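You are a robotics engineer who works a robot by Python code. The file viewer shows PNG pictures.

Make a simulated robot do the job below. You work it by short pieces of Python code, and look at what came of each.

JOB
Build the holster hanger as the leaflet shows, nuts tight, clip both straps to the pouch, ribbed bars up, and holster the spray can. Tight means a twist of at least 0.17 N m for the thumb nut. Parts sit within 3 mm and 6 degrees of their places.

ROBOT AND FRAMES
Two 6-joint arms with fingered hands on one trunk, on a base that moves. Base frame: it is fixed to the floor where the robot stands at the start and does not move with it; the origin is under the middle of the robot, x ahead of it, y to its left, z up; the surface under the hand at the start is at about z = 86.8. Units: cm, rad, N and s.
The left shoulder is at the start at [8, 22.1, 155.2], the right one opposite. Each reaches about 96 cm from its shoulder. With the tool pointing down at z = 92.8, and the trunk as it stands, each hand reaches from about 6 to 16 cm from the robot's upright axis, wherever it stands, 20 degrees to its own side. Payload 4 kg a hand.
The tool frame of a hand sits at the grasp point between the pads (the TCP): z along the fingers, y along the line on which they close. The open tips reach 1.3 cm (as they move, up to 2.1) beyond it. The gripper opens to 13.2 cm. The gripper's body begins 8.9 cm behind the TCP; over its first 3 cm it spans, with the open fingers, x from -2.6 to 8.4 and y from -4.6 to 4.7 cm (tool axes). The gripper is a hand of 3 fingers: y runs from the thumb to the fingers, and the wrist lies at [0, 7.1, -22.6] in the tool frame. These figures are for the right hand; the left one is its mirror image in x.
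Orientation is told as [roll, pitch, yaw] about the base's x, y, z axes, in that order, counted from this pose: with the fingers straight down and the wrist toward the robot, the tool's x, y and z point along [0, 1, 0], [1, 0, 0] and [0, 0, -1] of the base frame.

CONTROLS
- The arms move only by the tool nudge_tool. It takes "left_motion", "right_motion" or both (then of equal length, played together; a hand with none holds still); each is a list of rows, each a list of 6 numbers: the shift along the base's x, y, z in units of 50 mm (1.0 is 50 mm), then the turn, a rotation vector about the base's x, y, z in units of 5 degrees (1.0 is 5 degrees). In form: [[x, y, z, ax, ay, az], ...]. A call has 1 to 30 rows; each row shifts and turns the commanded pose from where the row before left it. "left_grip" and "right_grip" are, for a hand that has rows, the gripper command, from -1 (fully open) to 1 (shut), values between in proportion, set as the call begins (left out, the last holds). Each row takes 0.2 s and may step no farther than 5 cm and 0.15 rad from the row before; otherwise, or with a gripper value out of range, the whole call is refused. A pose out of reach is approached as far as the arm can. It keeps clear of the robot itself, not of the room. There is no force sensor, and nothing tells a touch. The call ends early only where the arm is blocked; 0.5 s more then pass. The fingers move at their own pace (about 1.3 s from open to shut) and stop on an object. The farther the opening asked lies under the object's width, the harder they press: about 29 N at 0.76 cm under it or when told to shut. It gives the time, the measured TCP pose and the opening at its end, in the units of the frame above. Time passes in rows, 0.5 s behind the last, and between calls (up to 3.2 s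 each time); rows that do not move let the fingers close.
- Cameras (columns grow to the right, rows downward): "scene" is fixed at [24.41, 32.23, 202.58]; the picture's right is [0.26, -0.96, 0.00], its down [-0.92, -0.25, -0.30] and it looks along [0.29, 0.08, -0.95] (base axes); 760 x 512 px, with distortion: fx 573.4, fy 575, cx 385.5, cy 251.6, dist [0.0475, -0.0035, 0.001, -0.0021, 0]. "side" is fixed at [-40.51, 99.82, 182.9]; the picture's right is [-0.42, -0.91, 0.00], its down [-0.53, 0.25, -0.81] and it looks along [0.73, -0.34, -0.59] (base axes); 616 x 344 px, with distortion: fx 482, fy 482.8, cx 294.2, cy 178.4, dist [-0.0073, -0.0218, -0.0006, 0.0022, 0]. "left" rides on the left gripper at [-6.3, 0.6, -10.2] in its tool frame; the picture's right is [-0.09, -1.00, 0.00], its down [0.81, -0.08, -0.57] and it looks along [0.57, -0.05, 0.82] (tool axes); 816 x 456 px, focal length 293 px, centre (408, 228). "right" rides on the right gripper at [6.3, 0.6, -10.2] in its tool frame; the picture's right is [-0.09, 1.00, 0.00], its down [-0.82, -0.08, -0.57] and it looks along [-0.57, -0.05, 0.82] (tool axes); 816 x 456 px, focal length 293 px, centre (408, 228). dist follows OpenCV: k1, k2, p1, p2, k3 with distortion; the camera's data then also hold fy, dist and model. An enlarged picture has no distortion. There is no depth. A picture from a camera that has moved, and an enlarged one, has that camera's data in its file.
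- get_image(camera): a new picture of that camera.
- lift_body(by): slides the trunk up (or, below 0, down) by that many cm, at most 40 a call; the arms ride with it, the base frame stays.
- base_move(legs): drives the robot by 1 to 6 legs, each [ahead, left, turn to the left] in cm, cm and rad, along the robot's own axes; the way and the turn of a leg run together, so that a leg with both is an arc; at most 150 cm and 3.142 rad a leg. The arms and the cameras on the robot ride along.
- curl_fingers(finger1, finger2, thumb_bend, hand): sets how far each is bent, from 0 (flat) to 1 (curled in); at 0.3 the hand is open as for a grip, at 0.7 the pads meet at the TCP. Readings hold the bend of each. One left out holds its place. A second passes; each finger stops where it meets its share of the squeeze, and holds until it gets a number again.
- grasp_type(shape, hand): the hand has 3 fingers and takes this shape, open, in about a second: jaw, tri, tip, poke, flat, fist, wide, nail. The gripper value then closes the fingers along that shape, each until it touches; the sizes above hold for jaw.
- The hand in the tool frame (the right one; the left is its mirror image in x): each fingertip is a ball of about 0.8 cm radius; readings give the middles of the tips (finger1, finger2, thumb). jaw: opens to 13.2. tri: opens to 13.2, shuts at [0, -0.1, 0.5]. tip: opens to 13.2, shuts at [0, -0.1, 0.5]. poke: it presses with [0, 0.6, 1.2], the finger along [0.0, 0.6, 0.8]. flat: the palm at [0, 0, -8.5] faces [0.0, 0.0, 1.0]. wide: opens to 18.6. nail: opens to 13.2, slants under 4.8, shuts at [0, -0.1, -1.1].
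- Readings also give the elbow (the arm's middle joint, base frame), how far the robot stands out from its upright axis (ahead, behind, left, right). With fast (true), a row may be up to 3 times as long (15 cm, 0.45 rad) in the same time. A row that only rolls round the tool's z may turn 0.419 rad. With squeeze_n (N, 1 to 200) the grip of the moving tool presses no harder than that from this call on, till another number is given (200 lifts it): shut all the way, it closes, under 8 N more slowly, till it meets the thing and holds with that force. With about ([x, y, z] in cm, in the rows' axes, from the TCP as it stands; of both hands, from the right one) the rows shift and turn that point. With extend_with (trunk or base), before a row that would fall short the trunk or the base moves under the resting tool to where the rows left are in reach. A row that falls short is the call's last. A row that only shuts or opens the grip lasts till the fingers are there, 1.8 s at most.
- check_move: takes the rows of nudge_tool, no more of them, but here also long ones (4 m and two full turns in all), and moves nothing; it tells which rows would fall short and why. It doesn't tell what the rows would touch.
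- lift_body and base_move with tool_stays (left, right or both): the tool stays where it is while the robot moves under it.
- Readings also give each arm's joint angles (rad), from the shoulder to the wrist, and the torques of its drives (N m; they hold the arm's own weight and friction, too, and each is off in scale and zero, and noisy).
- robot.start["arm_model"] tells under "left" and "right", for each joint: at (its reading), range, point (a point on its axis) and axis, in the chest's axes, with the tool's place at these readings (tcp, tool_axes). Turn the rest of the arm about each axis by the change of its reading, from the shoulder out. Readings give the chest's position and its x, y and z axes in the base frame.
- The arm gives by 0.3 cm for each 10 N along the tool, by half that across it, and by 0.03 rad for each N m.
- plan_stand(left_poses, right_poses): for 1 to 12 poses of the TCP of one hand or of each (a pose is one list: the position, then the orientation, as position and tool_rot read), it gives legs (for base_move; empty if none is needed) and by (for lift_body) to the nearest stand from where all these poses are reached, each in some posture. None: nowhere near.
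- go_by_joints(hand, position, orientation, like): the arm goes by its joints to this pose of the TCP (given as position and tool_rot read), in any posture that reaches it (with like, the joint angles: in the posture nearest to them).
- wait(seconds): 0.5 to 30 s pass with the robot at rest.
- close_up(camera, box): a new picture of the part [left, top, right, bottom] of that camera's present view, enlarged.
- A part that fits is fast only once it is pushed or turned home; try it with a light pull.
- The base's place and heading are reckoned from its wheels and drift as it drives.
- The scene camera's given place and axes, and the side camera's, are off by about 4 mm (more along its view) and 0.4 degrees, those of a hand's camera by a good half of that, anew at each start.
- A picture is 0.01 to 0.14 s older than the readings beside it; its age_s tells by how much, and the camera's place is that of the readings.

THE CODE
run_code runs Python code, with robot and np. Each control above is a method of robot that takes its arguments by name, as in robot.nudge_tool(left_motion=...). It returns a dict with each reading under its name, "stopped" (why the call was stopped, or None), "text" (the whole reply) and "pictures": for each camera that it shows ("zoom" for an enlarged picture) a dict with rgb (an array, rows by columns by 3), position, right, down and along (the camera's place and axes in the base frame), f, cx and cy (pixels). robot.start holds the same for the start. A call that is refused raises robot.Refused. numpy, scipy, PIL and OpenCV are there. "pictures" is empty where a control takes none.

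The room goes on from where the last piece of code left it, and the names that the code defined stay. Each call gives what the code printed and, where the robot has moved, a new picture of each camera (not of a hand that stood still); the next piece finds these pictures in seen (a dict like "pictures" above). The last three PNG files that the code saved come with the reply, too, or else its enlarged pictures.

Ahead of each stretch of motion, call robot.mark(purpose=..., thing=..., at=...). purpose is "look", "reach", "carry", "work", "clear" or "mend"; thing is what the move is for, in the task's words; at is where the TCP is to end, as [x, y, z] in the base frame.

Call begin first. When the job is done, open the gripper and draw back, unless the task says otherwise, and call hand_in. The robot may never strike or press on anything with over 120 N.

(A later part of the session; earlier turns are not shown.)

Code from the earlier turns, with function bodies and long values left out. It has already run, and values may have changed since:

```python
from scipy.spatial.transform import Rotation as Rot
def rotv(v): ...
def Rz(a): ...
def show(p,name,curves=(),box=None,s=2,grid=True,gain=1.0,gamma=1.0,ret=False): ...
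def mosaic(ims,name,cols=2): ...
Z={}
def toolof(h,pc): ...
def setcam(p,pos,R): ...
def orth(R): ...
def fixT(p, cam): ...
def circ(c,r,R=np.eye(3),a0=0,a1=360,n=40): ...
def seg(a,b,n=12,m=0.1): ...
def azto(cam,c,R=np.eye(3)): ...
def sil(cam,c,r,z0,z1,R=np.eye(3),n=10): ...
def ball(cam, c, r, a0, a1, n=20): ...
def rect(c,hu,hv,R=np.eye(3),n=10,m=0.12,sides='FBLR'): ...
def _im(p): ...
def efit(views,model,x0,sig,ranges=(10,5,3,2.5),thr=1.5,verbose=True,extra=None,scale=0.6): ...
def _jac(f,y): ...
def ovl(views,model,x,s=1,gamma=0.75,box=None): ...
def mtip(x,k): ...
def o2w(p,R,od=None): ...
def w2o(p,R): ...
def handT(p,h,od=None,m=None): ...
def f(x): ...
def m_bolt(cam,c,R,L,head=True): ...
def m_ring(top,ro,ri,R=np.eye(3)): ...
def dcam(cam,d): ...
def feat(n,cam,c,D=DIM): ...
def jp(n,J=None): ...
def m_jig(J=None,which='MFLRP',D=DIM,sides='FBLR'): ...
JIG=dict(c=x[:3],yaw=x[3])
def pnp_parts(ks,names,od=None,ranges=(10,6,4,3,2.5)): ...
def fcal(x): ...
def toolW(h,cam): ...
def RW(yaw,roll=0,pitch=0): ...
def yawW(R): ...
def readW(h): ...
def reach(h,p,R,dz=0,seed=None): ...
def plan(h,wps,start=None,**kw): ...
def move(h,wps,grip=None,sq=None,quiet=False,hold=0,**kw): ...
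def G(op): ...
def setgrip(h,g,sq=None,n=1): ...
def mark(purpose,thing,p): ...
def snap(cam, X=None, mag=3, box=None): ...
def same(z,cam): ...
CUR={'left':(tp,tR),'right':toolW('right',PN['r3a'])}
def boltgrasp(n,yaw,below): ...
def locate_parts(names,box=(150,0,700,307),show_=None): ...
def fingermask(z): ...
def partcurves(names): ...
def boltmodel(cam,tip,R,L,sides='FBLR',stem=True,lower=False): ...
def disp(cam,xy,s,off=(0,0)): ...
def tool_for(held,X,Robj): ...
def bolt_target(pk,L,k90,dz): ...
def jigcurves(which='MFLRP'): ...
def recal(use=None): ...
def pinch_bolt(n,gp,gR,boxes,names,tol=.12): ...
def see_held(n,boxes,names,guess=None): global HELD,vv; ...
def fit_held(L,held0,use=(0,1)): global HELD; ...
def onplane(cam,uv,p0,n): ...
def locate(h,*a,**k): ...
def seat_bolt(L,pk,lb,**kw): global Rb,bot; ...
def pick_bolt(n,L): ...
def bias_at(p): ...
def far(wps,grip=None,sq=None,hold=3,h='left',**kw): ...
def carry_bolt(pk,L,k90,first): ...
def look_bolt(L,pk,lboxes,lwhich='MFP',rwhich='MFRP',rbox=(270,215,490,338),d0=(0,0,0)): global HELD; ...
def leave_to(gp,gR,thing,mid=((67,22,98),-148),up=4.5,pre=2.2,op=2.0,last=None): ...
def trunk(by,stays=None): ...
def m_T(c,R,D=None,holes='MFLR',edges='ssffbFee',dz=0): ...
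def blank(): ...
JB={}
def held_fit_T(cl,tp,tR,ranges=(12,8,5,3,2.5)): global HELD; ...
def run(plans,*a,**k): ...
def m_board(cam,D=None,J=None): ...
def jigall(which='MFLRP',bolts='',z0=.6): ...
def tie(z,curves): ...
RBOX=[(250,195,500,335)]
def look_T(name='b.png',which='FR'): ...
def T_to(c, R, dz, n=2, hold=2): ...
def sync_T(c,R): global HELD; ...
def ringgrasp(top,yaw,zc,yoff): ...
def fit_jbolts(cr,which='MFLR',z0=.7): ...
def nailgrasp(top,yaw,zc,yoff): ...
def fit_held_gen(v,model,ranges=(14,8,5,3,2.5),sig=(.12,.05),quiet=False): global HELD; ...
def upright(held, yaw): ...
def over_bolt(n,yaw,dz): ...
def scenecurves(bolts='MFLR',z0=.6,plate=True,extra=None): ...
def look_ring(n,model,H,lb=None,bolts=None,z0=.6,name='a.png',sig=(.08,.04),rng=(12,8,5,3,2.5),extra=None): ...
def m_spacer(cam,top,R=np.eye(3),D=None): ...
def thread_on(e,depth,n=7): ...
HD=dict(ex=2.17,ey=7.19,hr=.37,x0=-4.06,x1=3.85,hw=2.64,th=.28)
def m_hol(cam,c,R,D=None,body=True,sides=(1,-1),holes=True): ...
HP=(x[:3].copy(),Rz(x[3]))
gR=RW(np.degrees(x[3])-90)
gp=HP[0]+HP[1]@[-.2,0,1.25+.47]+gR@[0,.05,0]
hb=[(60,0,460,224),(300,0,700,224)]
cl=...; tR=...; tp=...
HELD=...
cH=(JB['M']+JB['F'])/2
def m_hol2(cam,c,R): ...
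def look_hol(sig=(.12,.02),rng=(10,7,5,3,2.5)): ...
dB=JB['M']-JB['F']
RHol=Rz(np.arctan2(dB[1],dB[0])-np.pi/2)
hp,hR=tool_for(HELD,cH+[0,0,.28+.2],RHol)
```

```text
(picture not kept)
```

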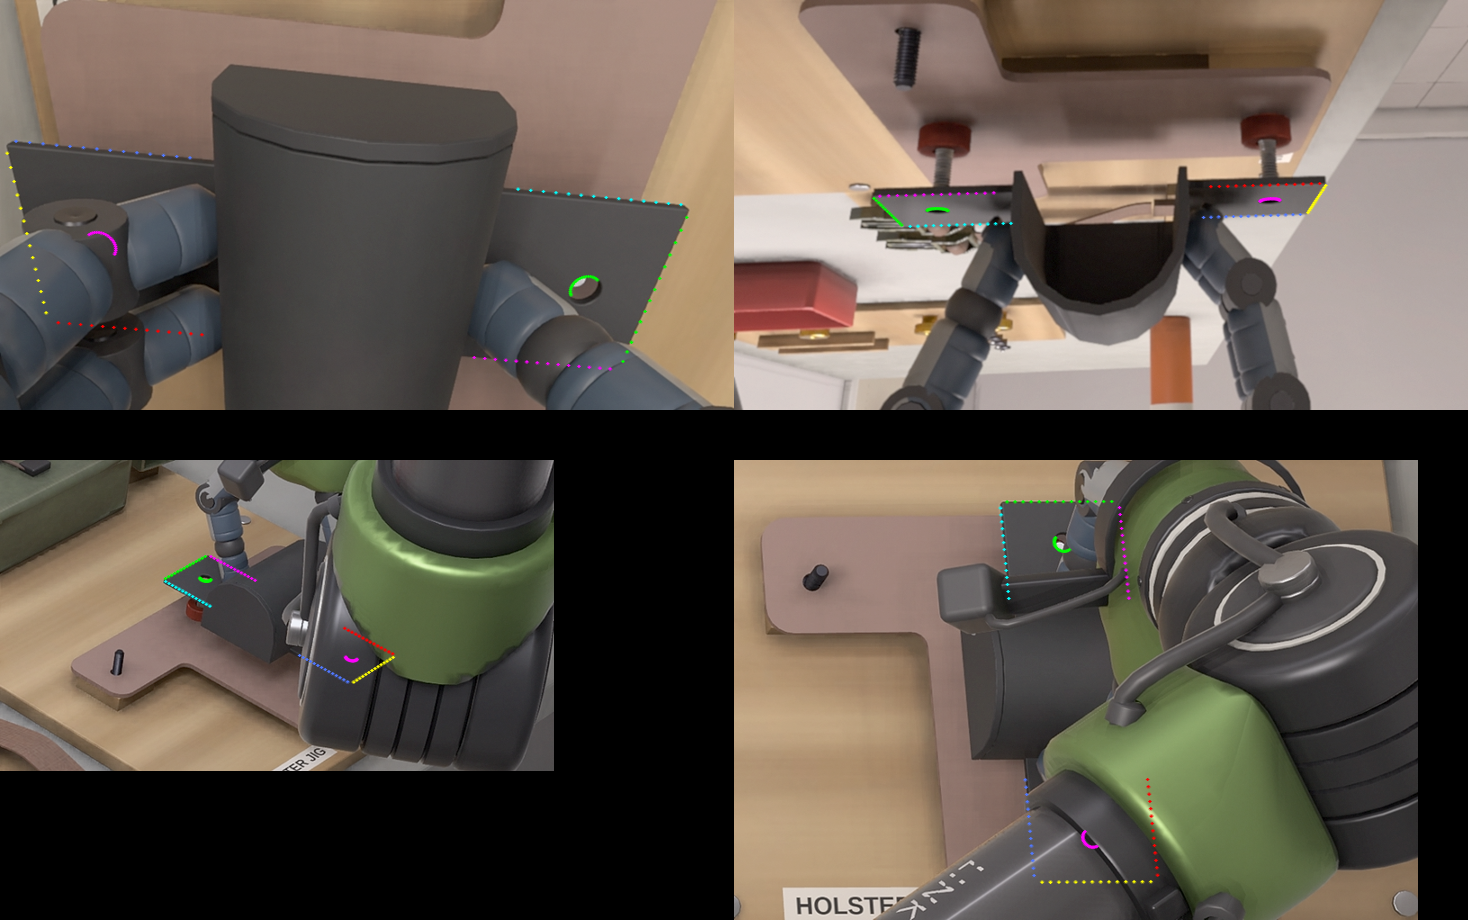

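```python
import inspect
tp,tR=CUR['left']
mark('carry','holster',tp-[0.08,0.035,1.6])
thread_on(np.array([0.08,0.035,0.207]),1.38)
c,R=look_hol()
print(c,R)
```

```text
left at [61.11 -9.09 92.09] yaw -179.9 off [ 0.03 -0.04  0.8 ] [ 0.09 -1.38  0.18] open 4.92 t 189.2 chest z 153.54
fit ['31/356 med 0.14', '32/356 med 0.13']
left pnp d [ 0.05  0.13 -0.27] [-0.02  0.07 -0.03] sd [0.02 0.02 0.01] tool [61.124 -9.179 91.958] yaw -179.95 tilt [0.43 0.67] vs CUR [ 0.05 -0.12  0.67]
   actual-cmd [0.23 0.33 0.52] [ 0.12 -1.4  -0.19]
fit ['285/428 med 0.53']
right pnp d [ 0.05 -0.15 -0.12] [ 0.07 -0.15  0.08] sd [0.01 0.01 0.01] tool [ 59.144 -31.788  92.104] yaw -172.12 tilt [-3.35 23.78] vs CUR [-0.1   0.04  0.05]
fit ['41/124 med 0.28', '45/124 med 0.90', '18/124 med 1.58', '42/124 med 1.20']
held moved [ 0.127 -0.047  0.025] [-2.8 -1.1 -1.6] in tool [ 0.148 -0.126  1.545] axis [-0.041  0.05   0.998]
>>> M [ 0.227 -0.349 -0.443] F [ 0.222 -0.023 -0.925] rot [-2.805 -2.394 -1.729]
[61.262 -9.309 90.413] [[-0.025  0.999 -0.041]
 [-0.999 -0.023  0.05 ]
 [ 0.049  0.042  0.998]]
at 189 s; pictures: scene, left, side, b.png, a.png
```

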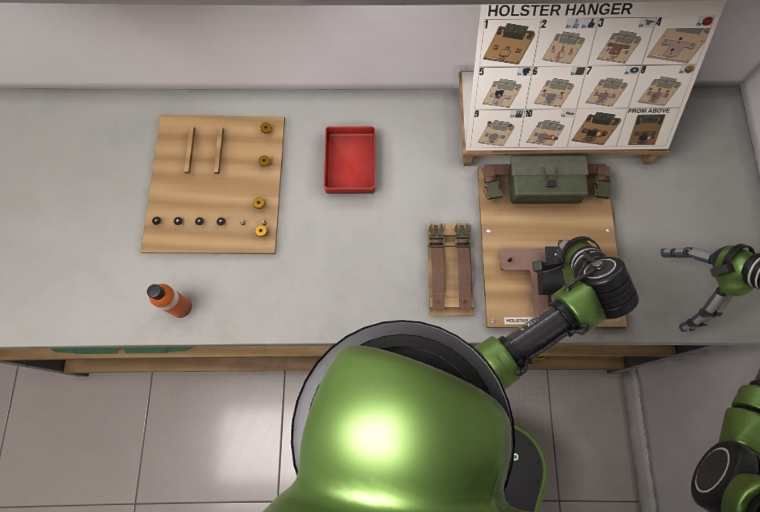

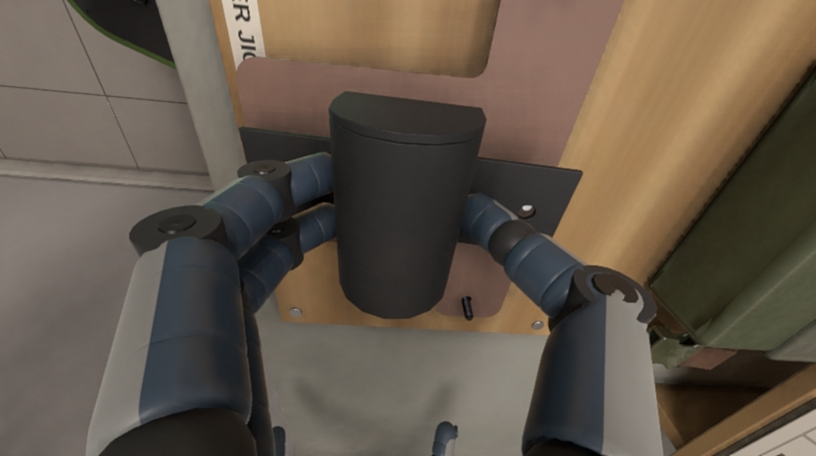

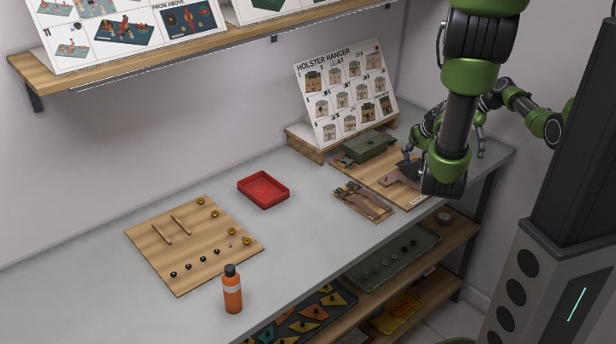

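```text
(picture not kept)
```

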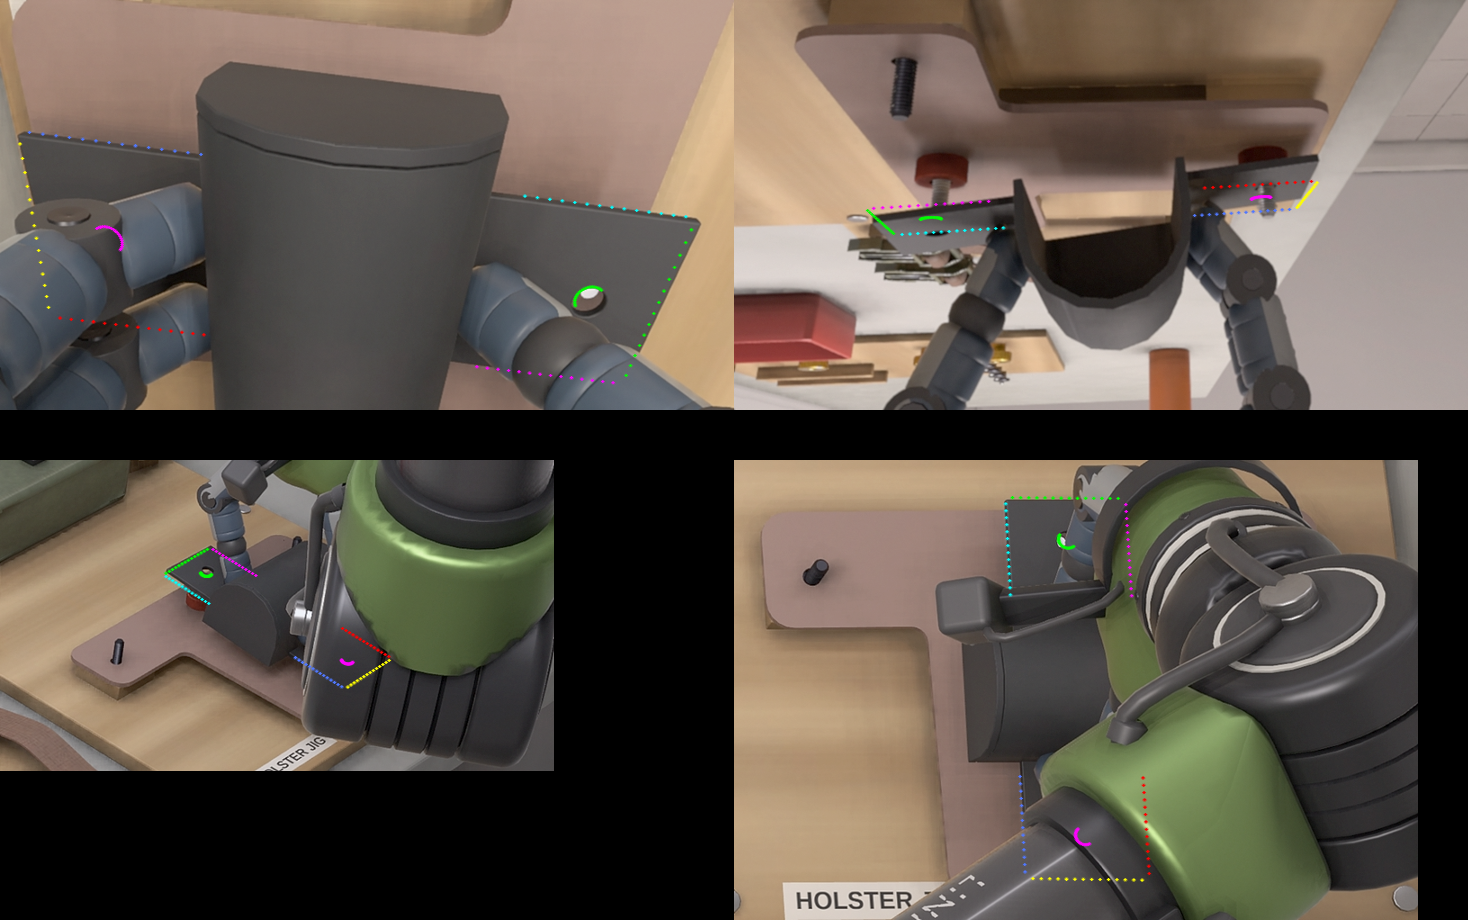

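```python
cl=locate('left',[(60,0,460,224),(356,0,756,224)],scenecurves('L',z0=.6),mask=True,ranges=(8,5,3,2.5))[0]
cr=locate('right',RBOX,scenecurves('R',1.2),ranges=(6,4,2.5,2))[0]
a=same(snap('left',JB['M'],6),cl); b=same(snap('right',JB['M'],6),cr); d=same(snap('right',JB['F'],6),cr); e=tie(snap('side',JB['M'],6),scenecurves('L'))
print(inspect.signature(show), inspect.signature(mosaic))
ims=[show(z,None,[circ(JB[n],.197)],s=2.2,box=(250,110,566,346),gamma=.7,grid=False) for z,n in((a,'M'),(b,'M'),(d,'F'))]
ims.append(show(e,None,[circ(JB['M'],.197)],s=2.5,box=(180,90,436,254),gamma=.7,grid=False))
mosaic(ims,'a.png')
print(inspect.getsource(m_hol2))
```

```text
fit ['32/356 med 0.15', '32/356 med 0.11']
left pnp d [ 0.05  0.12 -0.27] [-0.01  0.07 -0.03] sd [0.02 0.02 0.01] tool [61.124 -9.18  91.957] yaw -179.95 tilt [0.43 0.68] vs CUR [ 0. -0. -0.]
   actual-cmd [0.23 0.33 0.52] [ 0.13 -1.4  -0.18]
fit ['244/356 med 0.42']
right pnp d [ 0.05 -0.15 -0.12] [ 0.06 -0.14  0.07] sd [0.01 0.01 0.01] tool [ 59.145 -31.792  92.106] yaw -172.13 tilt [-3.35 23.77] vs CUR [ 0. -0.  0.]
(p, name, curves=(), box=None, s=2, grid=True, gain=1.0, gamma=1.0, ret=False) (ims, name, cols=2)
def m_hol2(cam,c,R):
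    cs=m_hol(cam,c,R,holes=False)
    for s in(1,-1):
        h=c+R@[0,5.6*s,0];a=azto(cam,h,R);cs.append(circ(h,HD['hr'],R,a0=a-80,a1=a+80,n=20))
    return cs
at 189 s; pictures: b.png, a.png
```

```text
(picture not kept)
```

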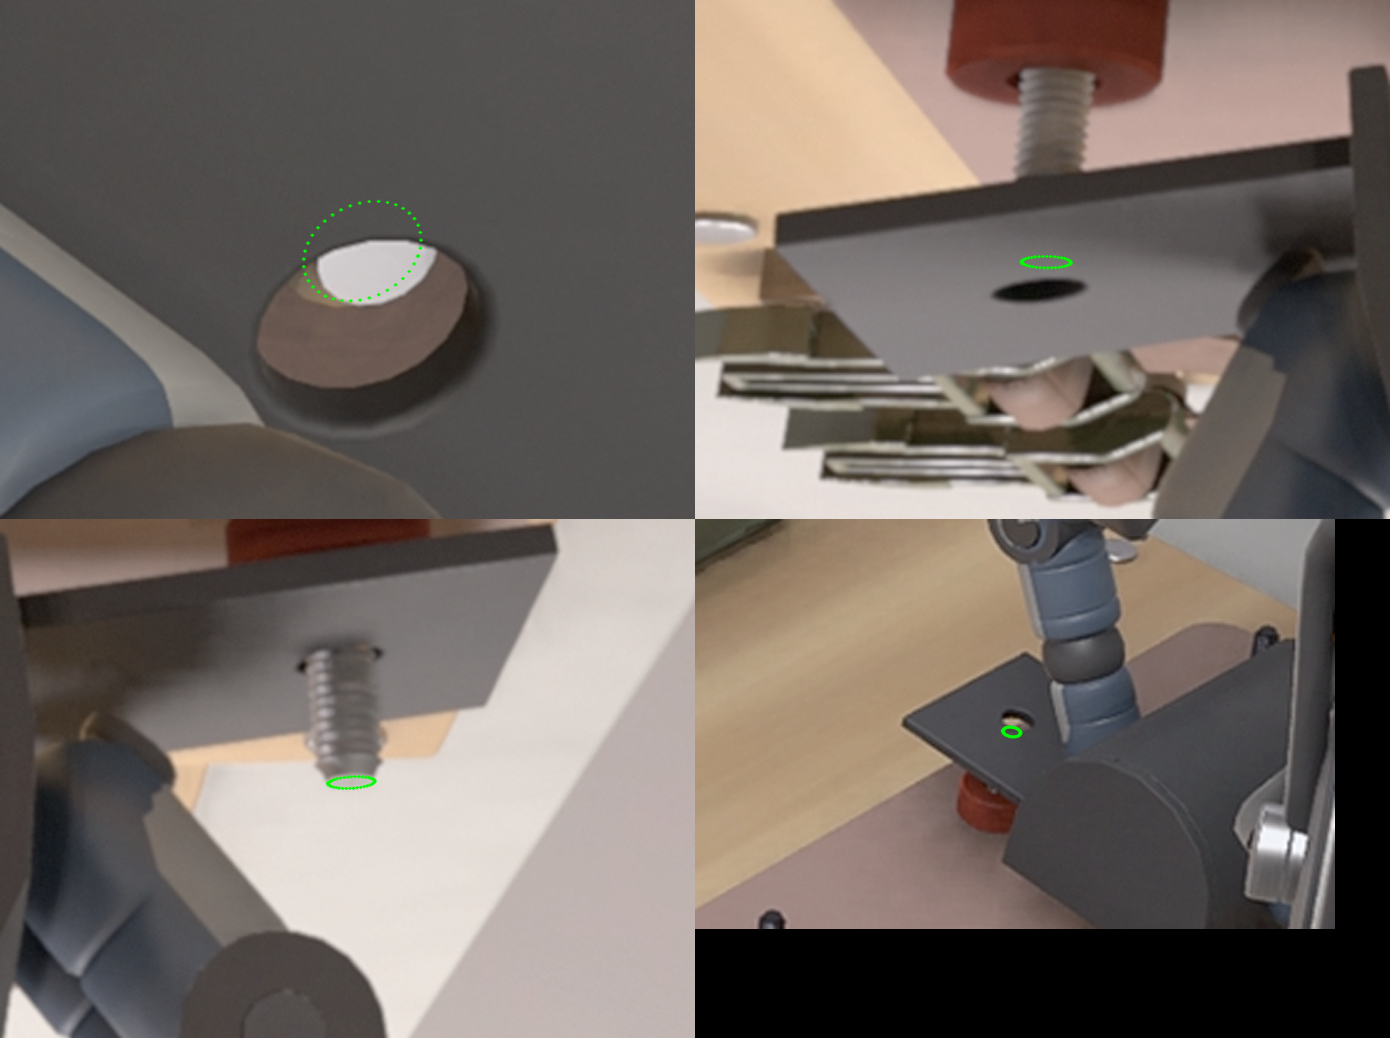

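```python
print(HD)
tp,tR=CUR['left']
# first guess: M end on the tip, F end 1.0 lower
Rg=rotv([0,-np.radians(5),0])@RHol; cg=np.array([61.1,-9.25,90.6])
HELD=(tR.T@(cg-tp),tR.T@Rg)
v=[same(snap('left',box=[230,60,600,267]),cl),same(snap('right',cg,3.6),cr),tie(snap('side',cg,6),scenecurves('L')),tie(snap('scene',cg,6),scenecurves('L'))];v[0]['mask']=fingermask(v[0])
c,R,m,x=fit_held_gen(v,m_hol2,sig=(.2,.05),ranges=(16,10,7,5,3,2.5))
eM,eF=c+R@[0,5.6,-.28]-JB['M'],c+R@[0,-5.6,-.28]-JB['F'];print('>>> M',eM,'F',eF,'rot',np.degrees(Rot.from_matrix(R@RHol.T).as_rotvec()))
mosaic(ovl(v,m,x,s=.9),'a.png')
```

```text
{'ex': np.float64(2.22412172954222), 'ey': np.float64(7.209339335989153), 'hr': np.float64(0.33767920742010993), 'x0': -4.06, 'x1': 3.85, 'hw': 2.64, 'th': 0.28}
fit ['70/124 med 0.31', '97/124 med 0.49', '56/124 med 0.38', '58/124 med 0.41']
held moved [-0.043  0.003 -0.174] [ 1.1 -1.6 -0.2] in tool [0.086 0.079 1.529] axis [-0.115 -0.019  0.993]
>>> M [ 0.012 -0.133 -0.022] F [ 0.067 -0.076 -1.316] rot [ 1.081 -6.579 -0.231]
at 189 s; pictures: a.png
```

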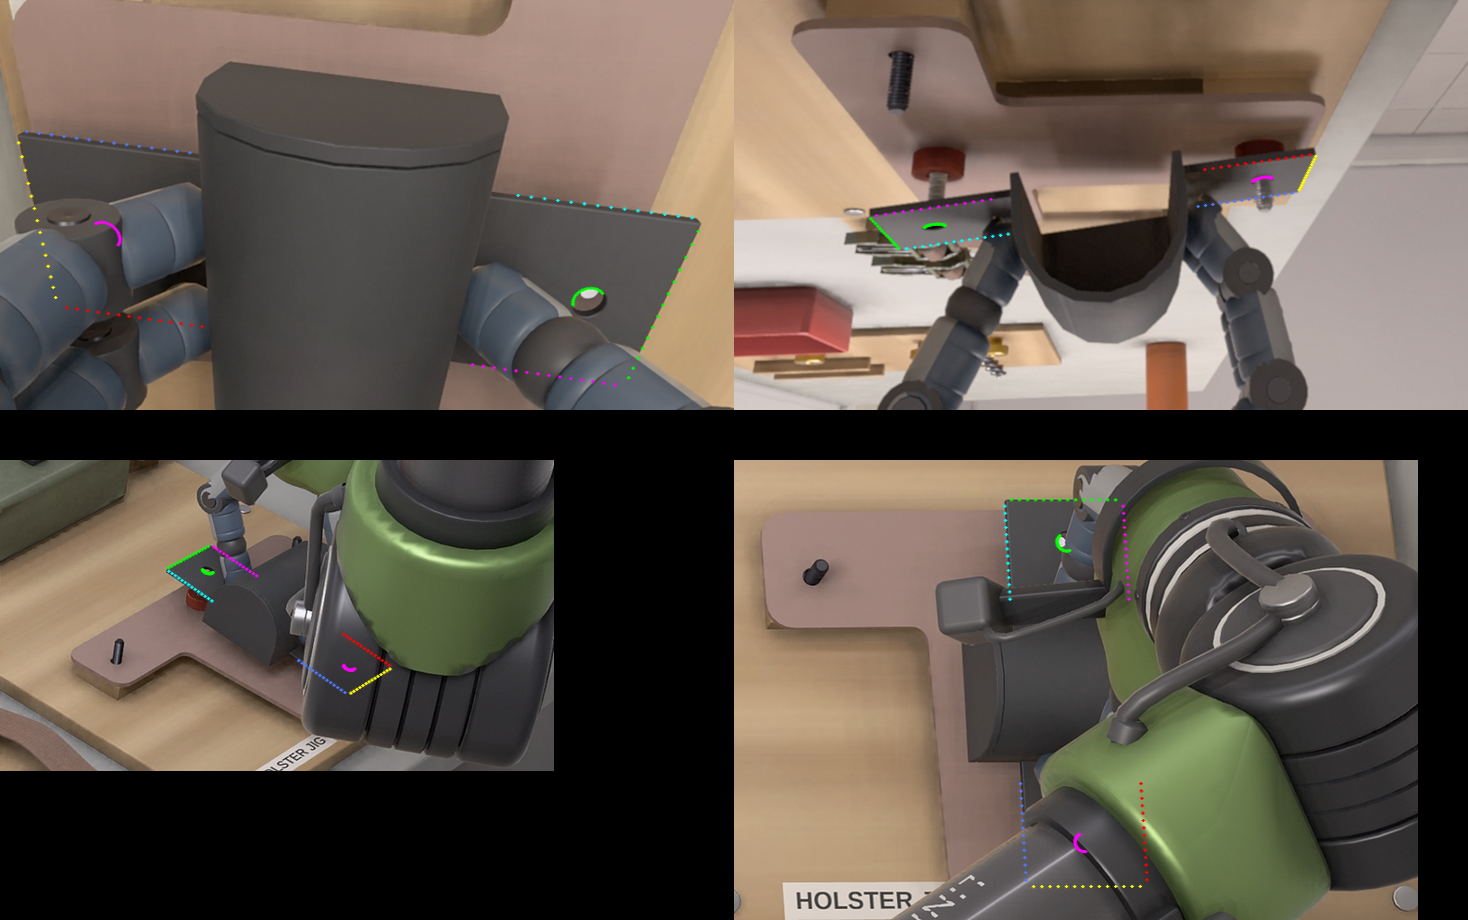

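```python
tp,tR=CUR['left']
mark('mend','holster',tp+[0,0.03,0.3])
R2=Rz(np.radians(0.4))@tR
ps=[(tp,tR),(tp+[0,0,.4],tR),(tp+[0,0.0,.75],tR),(tp+[0,0.02,.9],R2),(tp+[0,0.02,.9],R2)]
run({'left':(ps,[w2o(*x) for x in ps])})
c,R=look_hol(sig=(.15,.04),rng=(14,10,7,5,3,2.5))
```

```text
left at [60.92 -9.04 92.29] yaw -179.4 off [-0.2   0.12 -0.57] [0.34 1.18 0.12] open 4.85 t 190.5 chest z 153.41
fit ['35/356 med 0.24', '34/356 med 0.12']
left pnp d [ 0.08  0.05 -0.16] [-0.05  0.05  0.33] sd [0.02 0.02 0.01] tool [60.942 -9.057 92.149] yaw -179.15 tilt [-0.87  0.85] vs CUR [-0.18  0.1  -0.71]
   actual-cmd [ 0.05  0.43 -0.19] [ 0.3  -0.11  0.21]
fit ['269/428 med 0.40']
right pnp d [ 0.14  0.06 -0.03] [-0.11 -0.15  0.23] sd [0.01 0.01 0.01] tool [ 59.243 -31.876  92.109] yaw -172.13 tilt [-3.36 23.75] vs CUR [ 0.1  -0.08  0.  ]
fit ['63/124 med 0.63', '104/124 med 0.31', '55/124 med 0.59', '52/124 med 0.87']
held moved [ 0.151 -0.002 -0.016] [-0.6  3.7 -0. ] in tool [ 0.091 -0.071  1.544] axis [-0.027 -0.013  1.   ]
>>> M [-0.044  0.064 -0.335] F [-0.057 -0.029 -0.653] rot [ 0.735 -1.57   0.486]
at 190 s; pictures: scene, side, b.png, a.png
```

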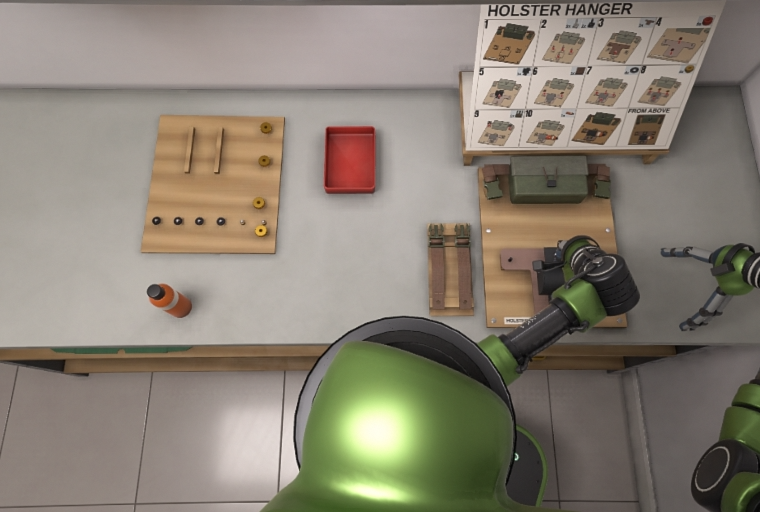

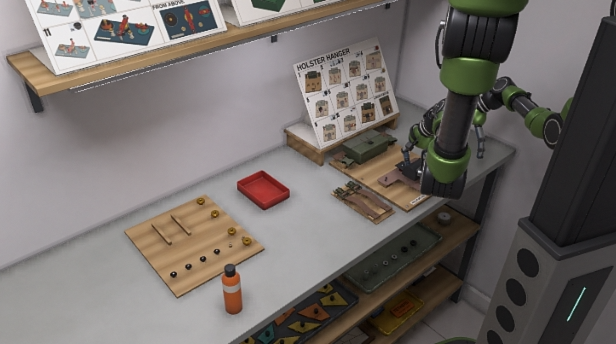

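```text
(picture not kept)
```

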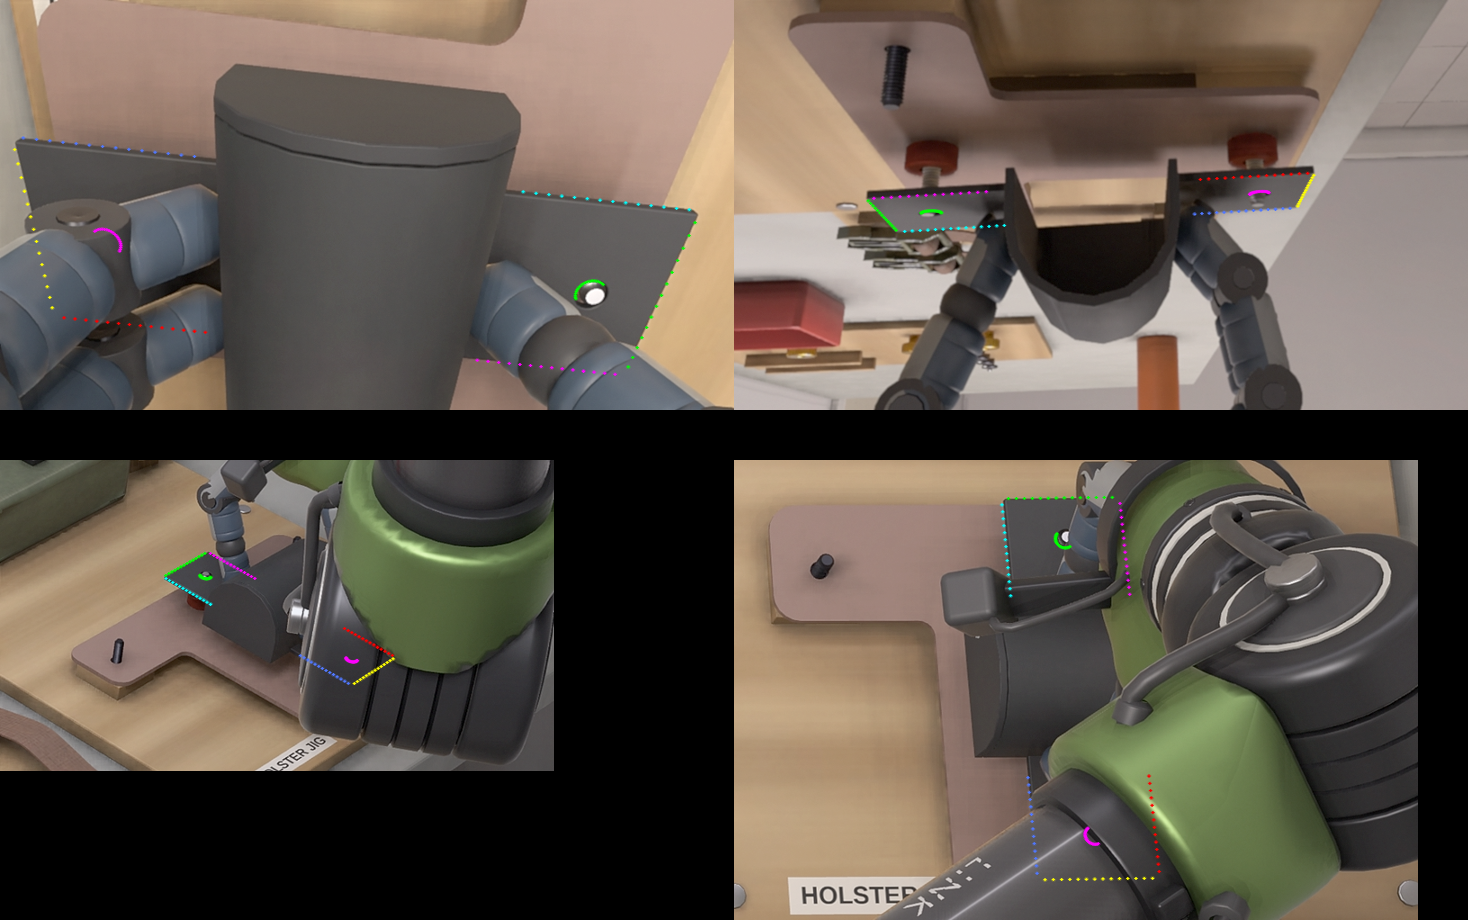

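```python
tp,tR=CUR['left']
mark('carry','holster',tp+[0.05,0,-1.0])
R2=rotv(np.radians([-.5,1.2,-.2]))@tR
ps=[(tp,tR),(tp+[0.03,0,-.3],rotv(np.radians([-.25,.6,-.1]))@tR),(tp+[0.06,0,-.65],R2),(tp+[0.08,0,-1.0],R2),(tp+[0.08,0,-1.0],R2)]
run({'left':(ps,[w2o(*x) for x in ps])})
c,R=look_hol(sig=(.15,.04),rng=(14,10,7,5,3,2.5))
```

```text
left at [61.08 -8.99 91.49] yaw -179.9 off [0.06 0.07 0.34] [ 0.02  0.   -0.52] open 4.81 t 191.5 chest z 153.41
fit ['34/356 med 0.18', '32/356 med 0.10']
left pnp d [ 0.03  0.07 -0.13] [-0.03  0.08  0.3 ] sd [0.02 0.02 0.01] tool [61.154 -9.031 91.268] yaw -179.66 tilt [-2.15  0.19] vs CUR [0.13 0.03 0.12]
   actual-cmd [ 0.18  0.46 -0.07] [ 0.13 -0.02 -0.09]
fit ['238/428 med 0.37']
right pnp d [ 0.15  0.05 -0.04] [-0.08 -0.15  0.24] sd [0.01 0.01 0.01] tool [ 59.23  -31.883  92.11 ] yaw -172.12 tilt [-3.36 23.77] vs CUR [-0.01 -0.01  0.  ]
fit ['56/124 med 0.68', '104/124 med 0.32', '47/124 med 0.62', '50/124 med 0.73']
held moved [-0.012 -0.038 -0.006] [-0.   0.  -0.3] in tool [ 0.128 -0.06   1.549] axis [-0.004 -0.001  1.   ]
>>> M [ 0.117 -0.046 -1.353] F [ 0.099  0.014 -1.409] rot [ 0.041 -0.236 -0.304]
at 191 s; pictures: scene, left, side, b.png, a.png
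```

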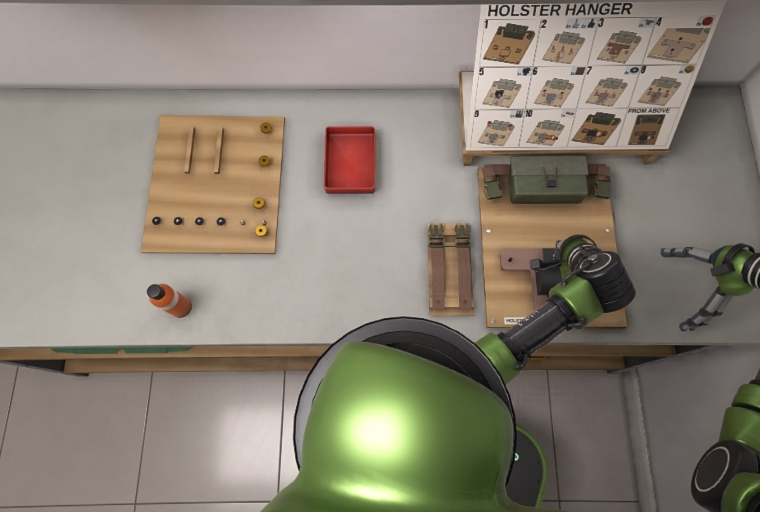

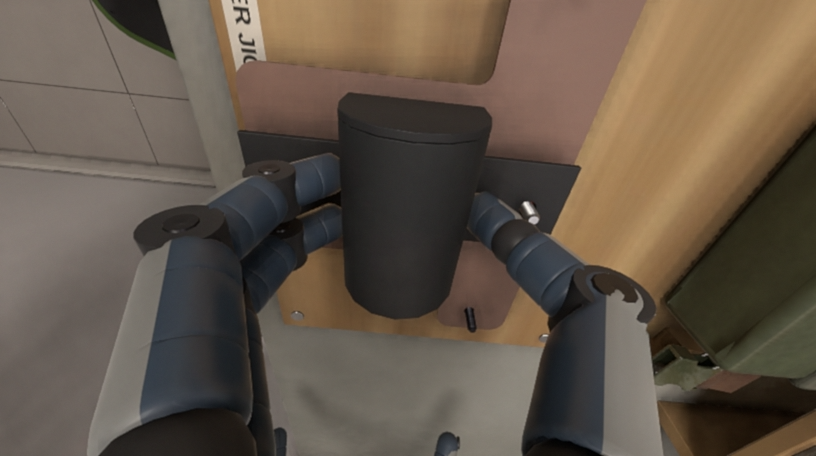

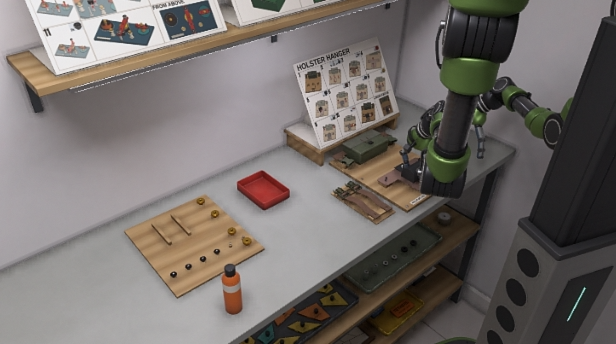

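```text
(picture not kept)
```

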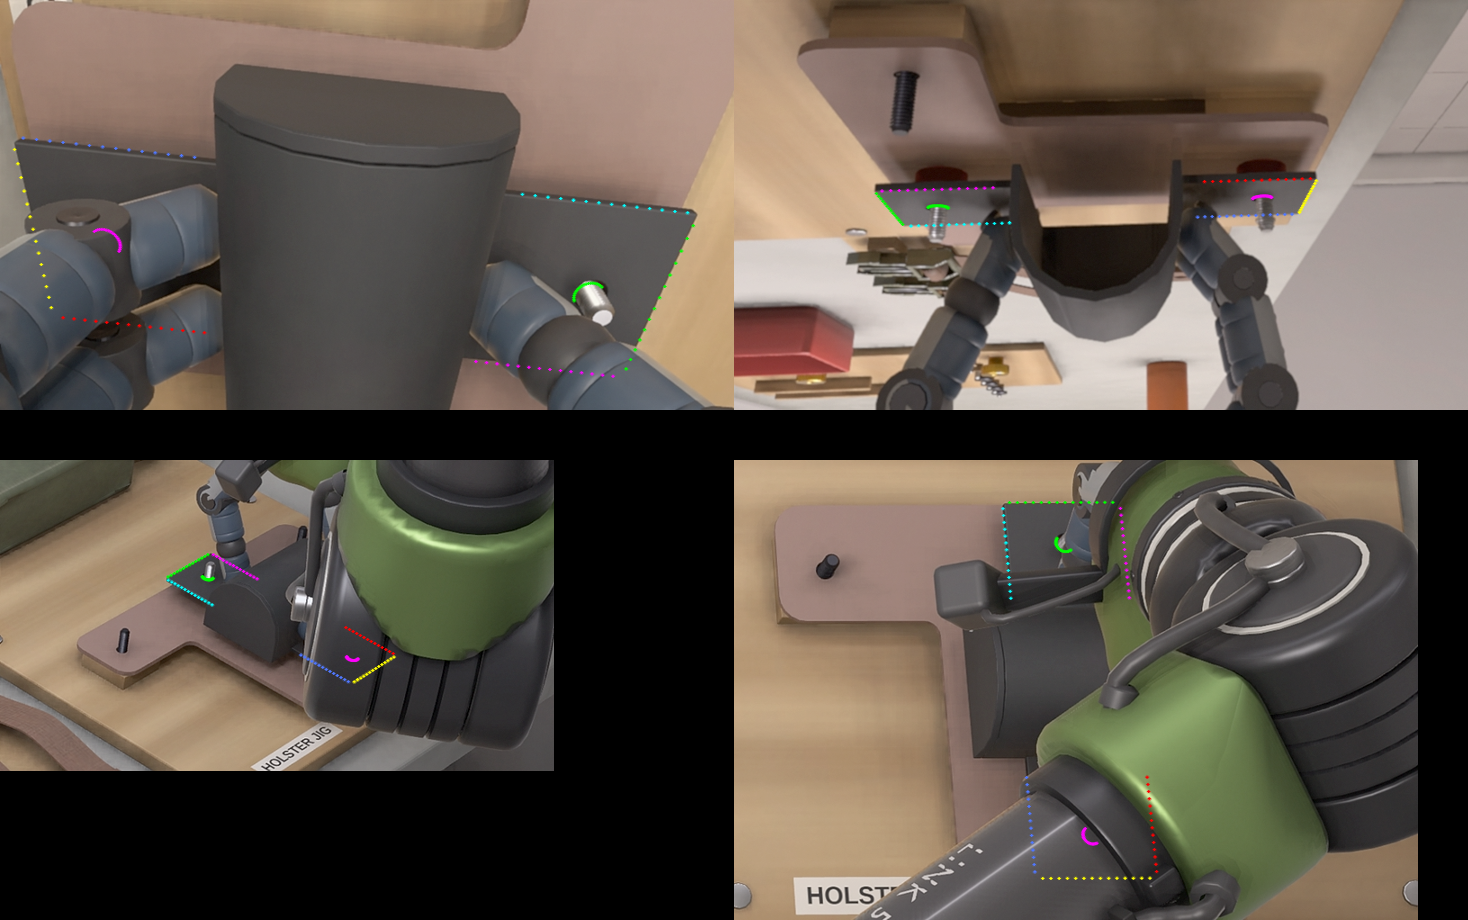

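```python
s1=snap('scene',np.array([66,11.5,88]),4.5); s2=snap('side',np.array([66,11.5,88]),6)
s3=snap('scene',np.array([57,11.5,88]),6);s4=snap('scene',np.array([73,11.5,88]),6)
Z['sc_st']=s1;Z['sd_st']=s2
mosaic([show(z,None,[],s=1.1,gamma=.8,grid=False) for z in (s1,s2,s3,s4)],'a.png')
l1=snap('scene',box=[470,60,600,148]);l2=snap('scene',box=[580,60,710,148])
mosaic([show(z,None,[],s=1.2,gamma=.9,grid=False) for z in (l1,l2)],'c.png')
print(list(Z.keys()))
```

```text
['sc_p1', 'sc_p2', 'sc_p3', 'sd_p1', 'sd_p2', 'sd_p3', 'sc_j1', 'sd_j1', 'sd_j2', 'r0a', 'r0b', 'l0a', 'sc_j2', 'sc_j3', 'sc_s', 'sc_can', 'sd_j3', 'sd_can', 'l1a', 'l1b', 'r1a', 'r1b', 'l1c', 'l2a', 'l2b', 'r2a', 'r2b', 'l3t', 'l3a', 'l3b', 'l3c', 'r3a', 'l1p', 'sd_h3', 'r3h', 'l_sockL', 'l_plugs', 'sc_st', 'sd_st']
at 191 s; pictures: a.png, c.png
```

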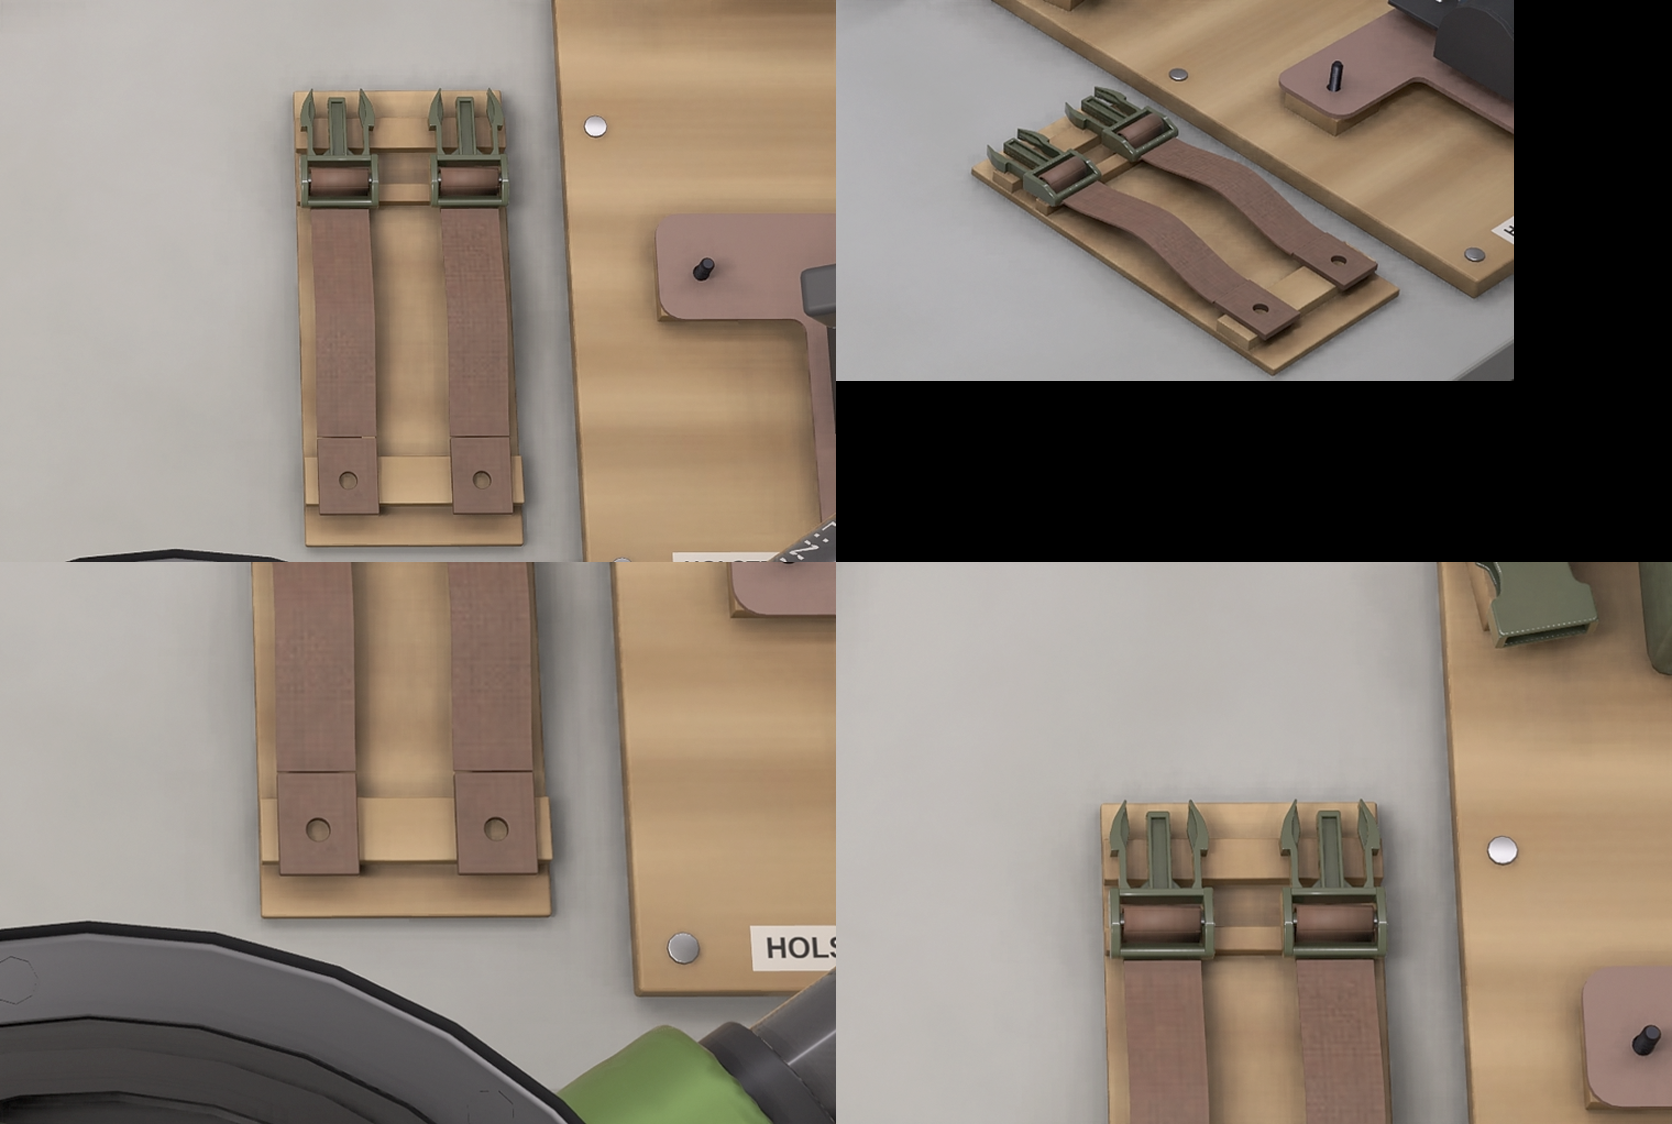

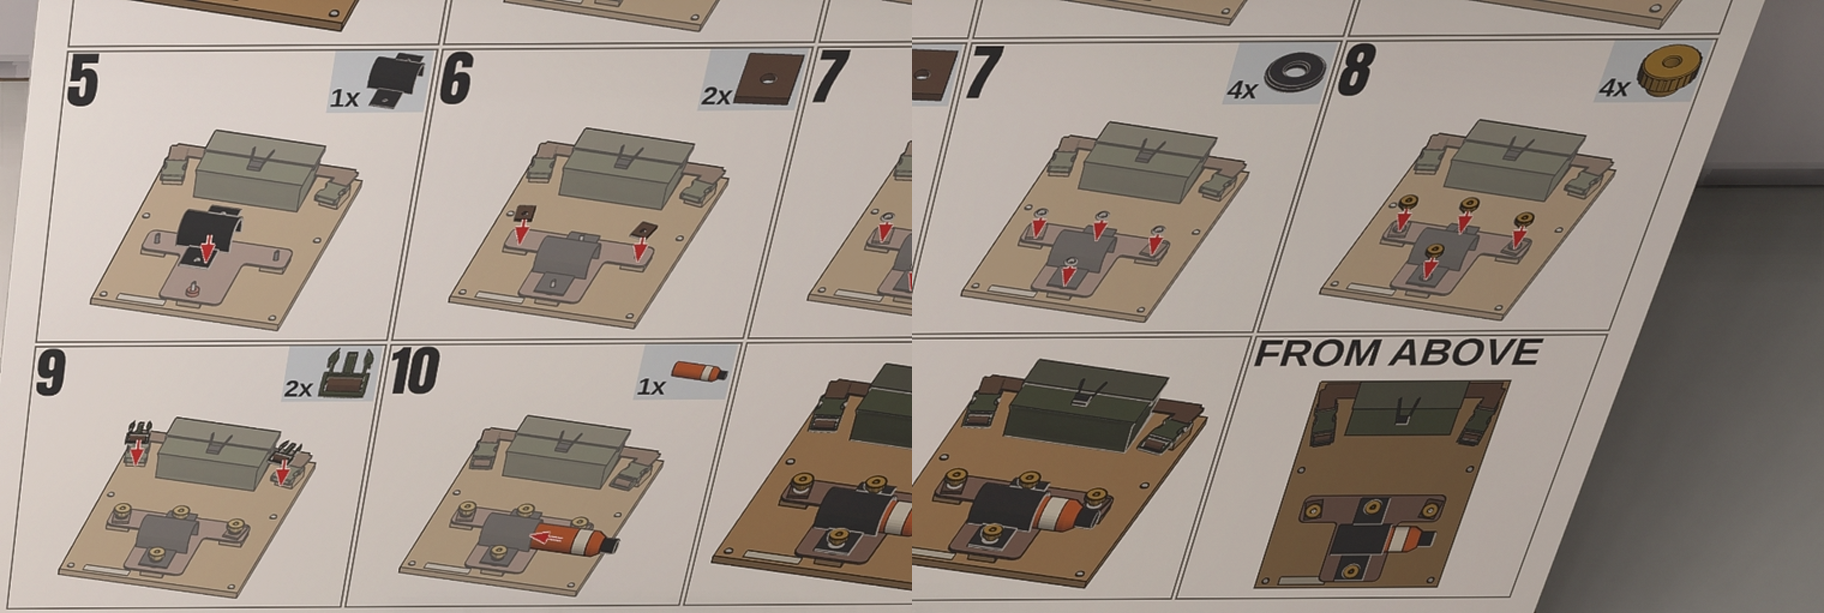

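```python
l1=snap('scene',box=[590,90,716,175]);l2=snap('scene',box=[505,50,631,135])
print(l1['rgb'].shape)
mosaic([show(l1,None,[],s=3.5,box=(180,100,520,360),gamma=.7,grid=False)],'a.png')
mosaic([show(l2,None,[],s=2,gamma=.7,grid=False)],'c.png')
for k in ['l3t','l3a','l3b','l3c','l2a','l2b','r2b','l_sockL','l_plugs']: print(k,Z[k]['position'],Z[k]['along'],Z[k]['f'])
```

```text
(511, 760, 3)
l3t [ 48.6   78.55 108.35] [ 0.565  0.108 -0.818] 1191.3
l3a [ 48.6   78.55 108.35] [ 0.565  0.108 -0.818] 883.6
l3b [ 48.6   78.55 108.35] [ 0.565  0.108 -0.818] 883.6
l3c [ 48.6   78.55 108.35] [ 0.565  0.108 -0.818] 883.6
l2a [ 48.87  78.55 125.17] [ 0.562  0.109 -0.82 ] 918.3
l2b [ 48.87  78.55 125.17] [ 0.562  0.109 -0.82 ] 1010.8
r2b [ 69.48 -23.83 115.6 ] [-0.3    0.809 -0.505] 1111.9
l_sockL [ 67.164  -6.968 102.15 ] [ 0.569  0.057 -0.82 ] 1389.8
l_plugs [ 67.164  -6.968 102.15 ] [ 0.569  0.057 -0.82 ] 1067.4
at 191 s; pictures: a.png, c.png
```

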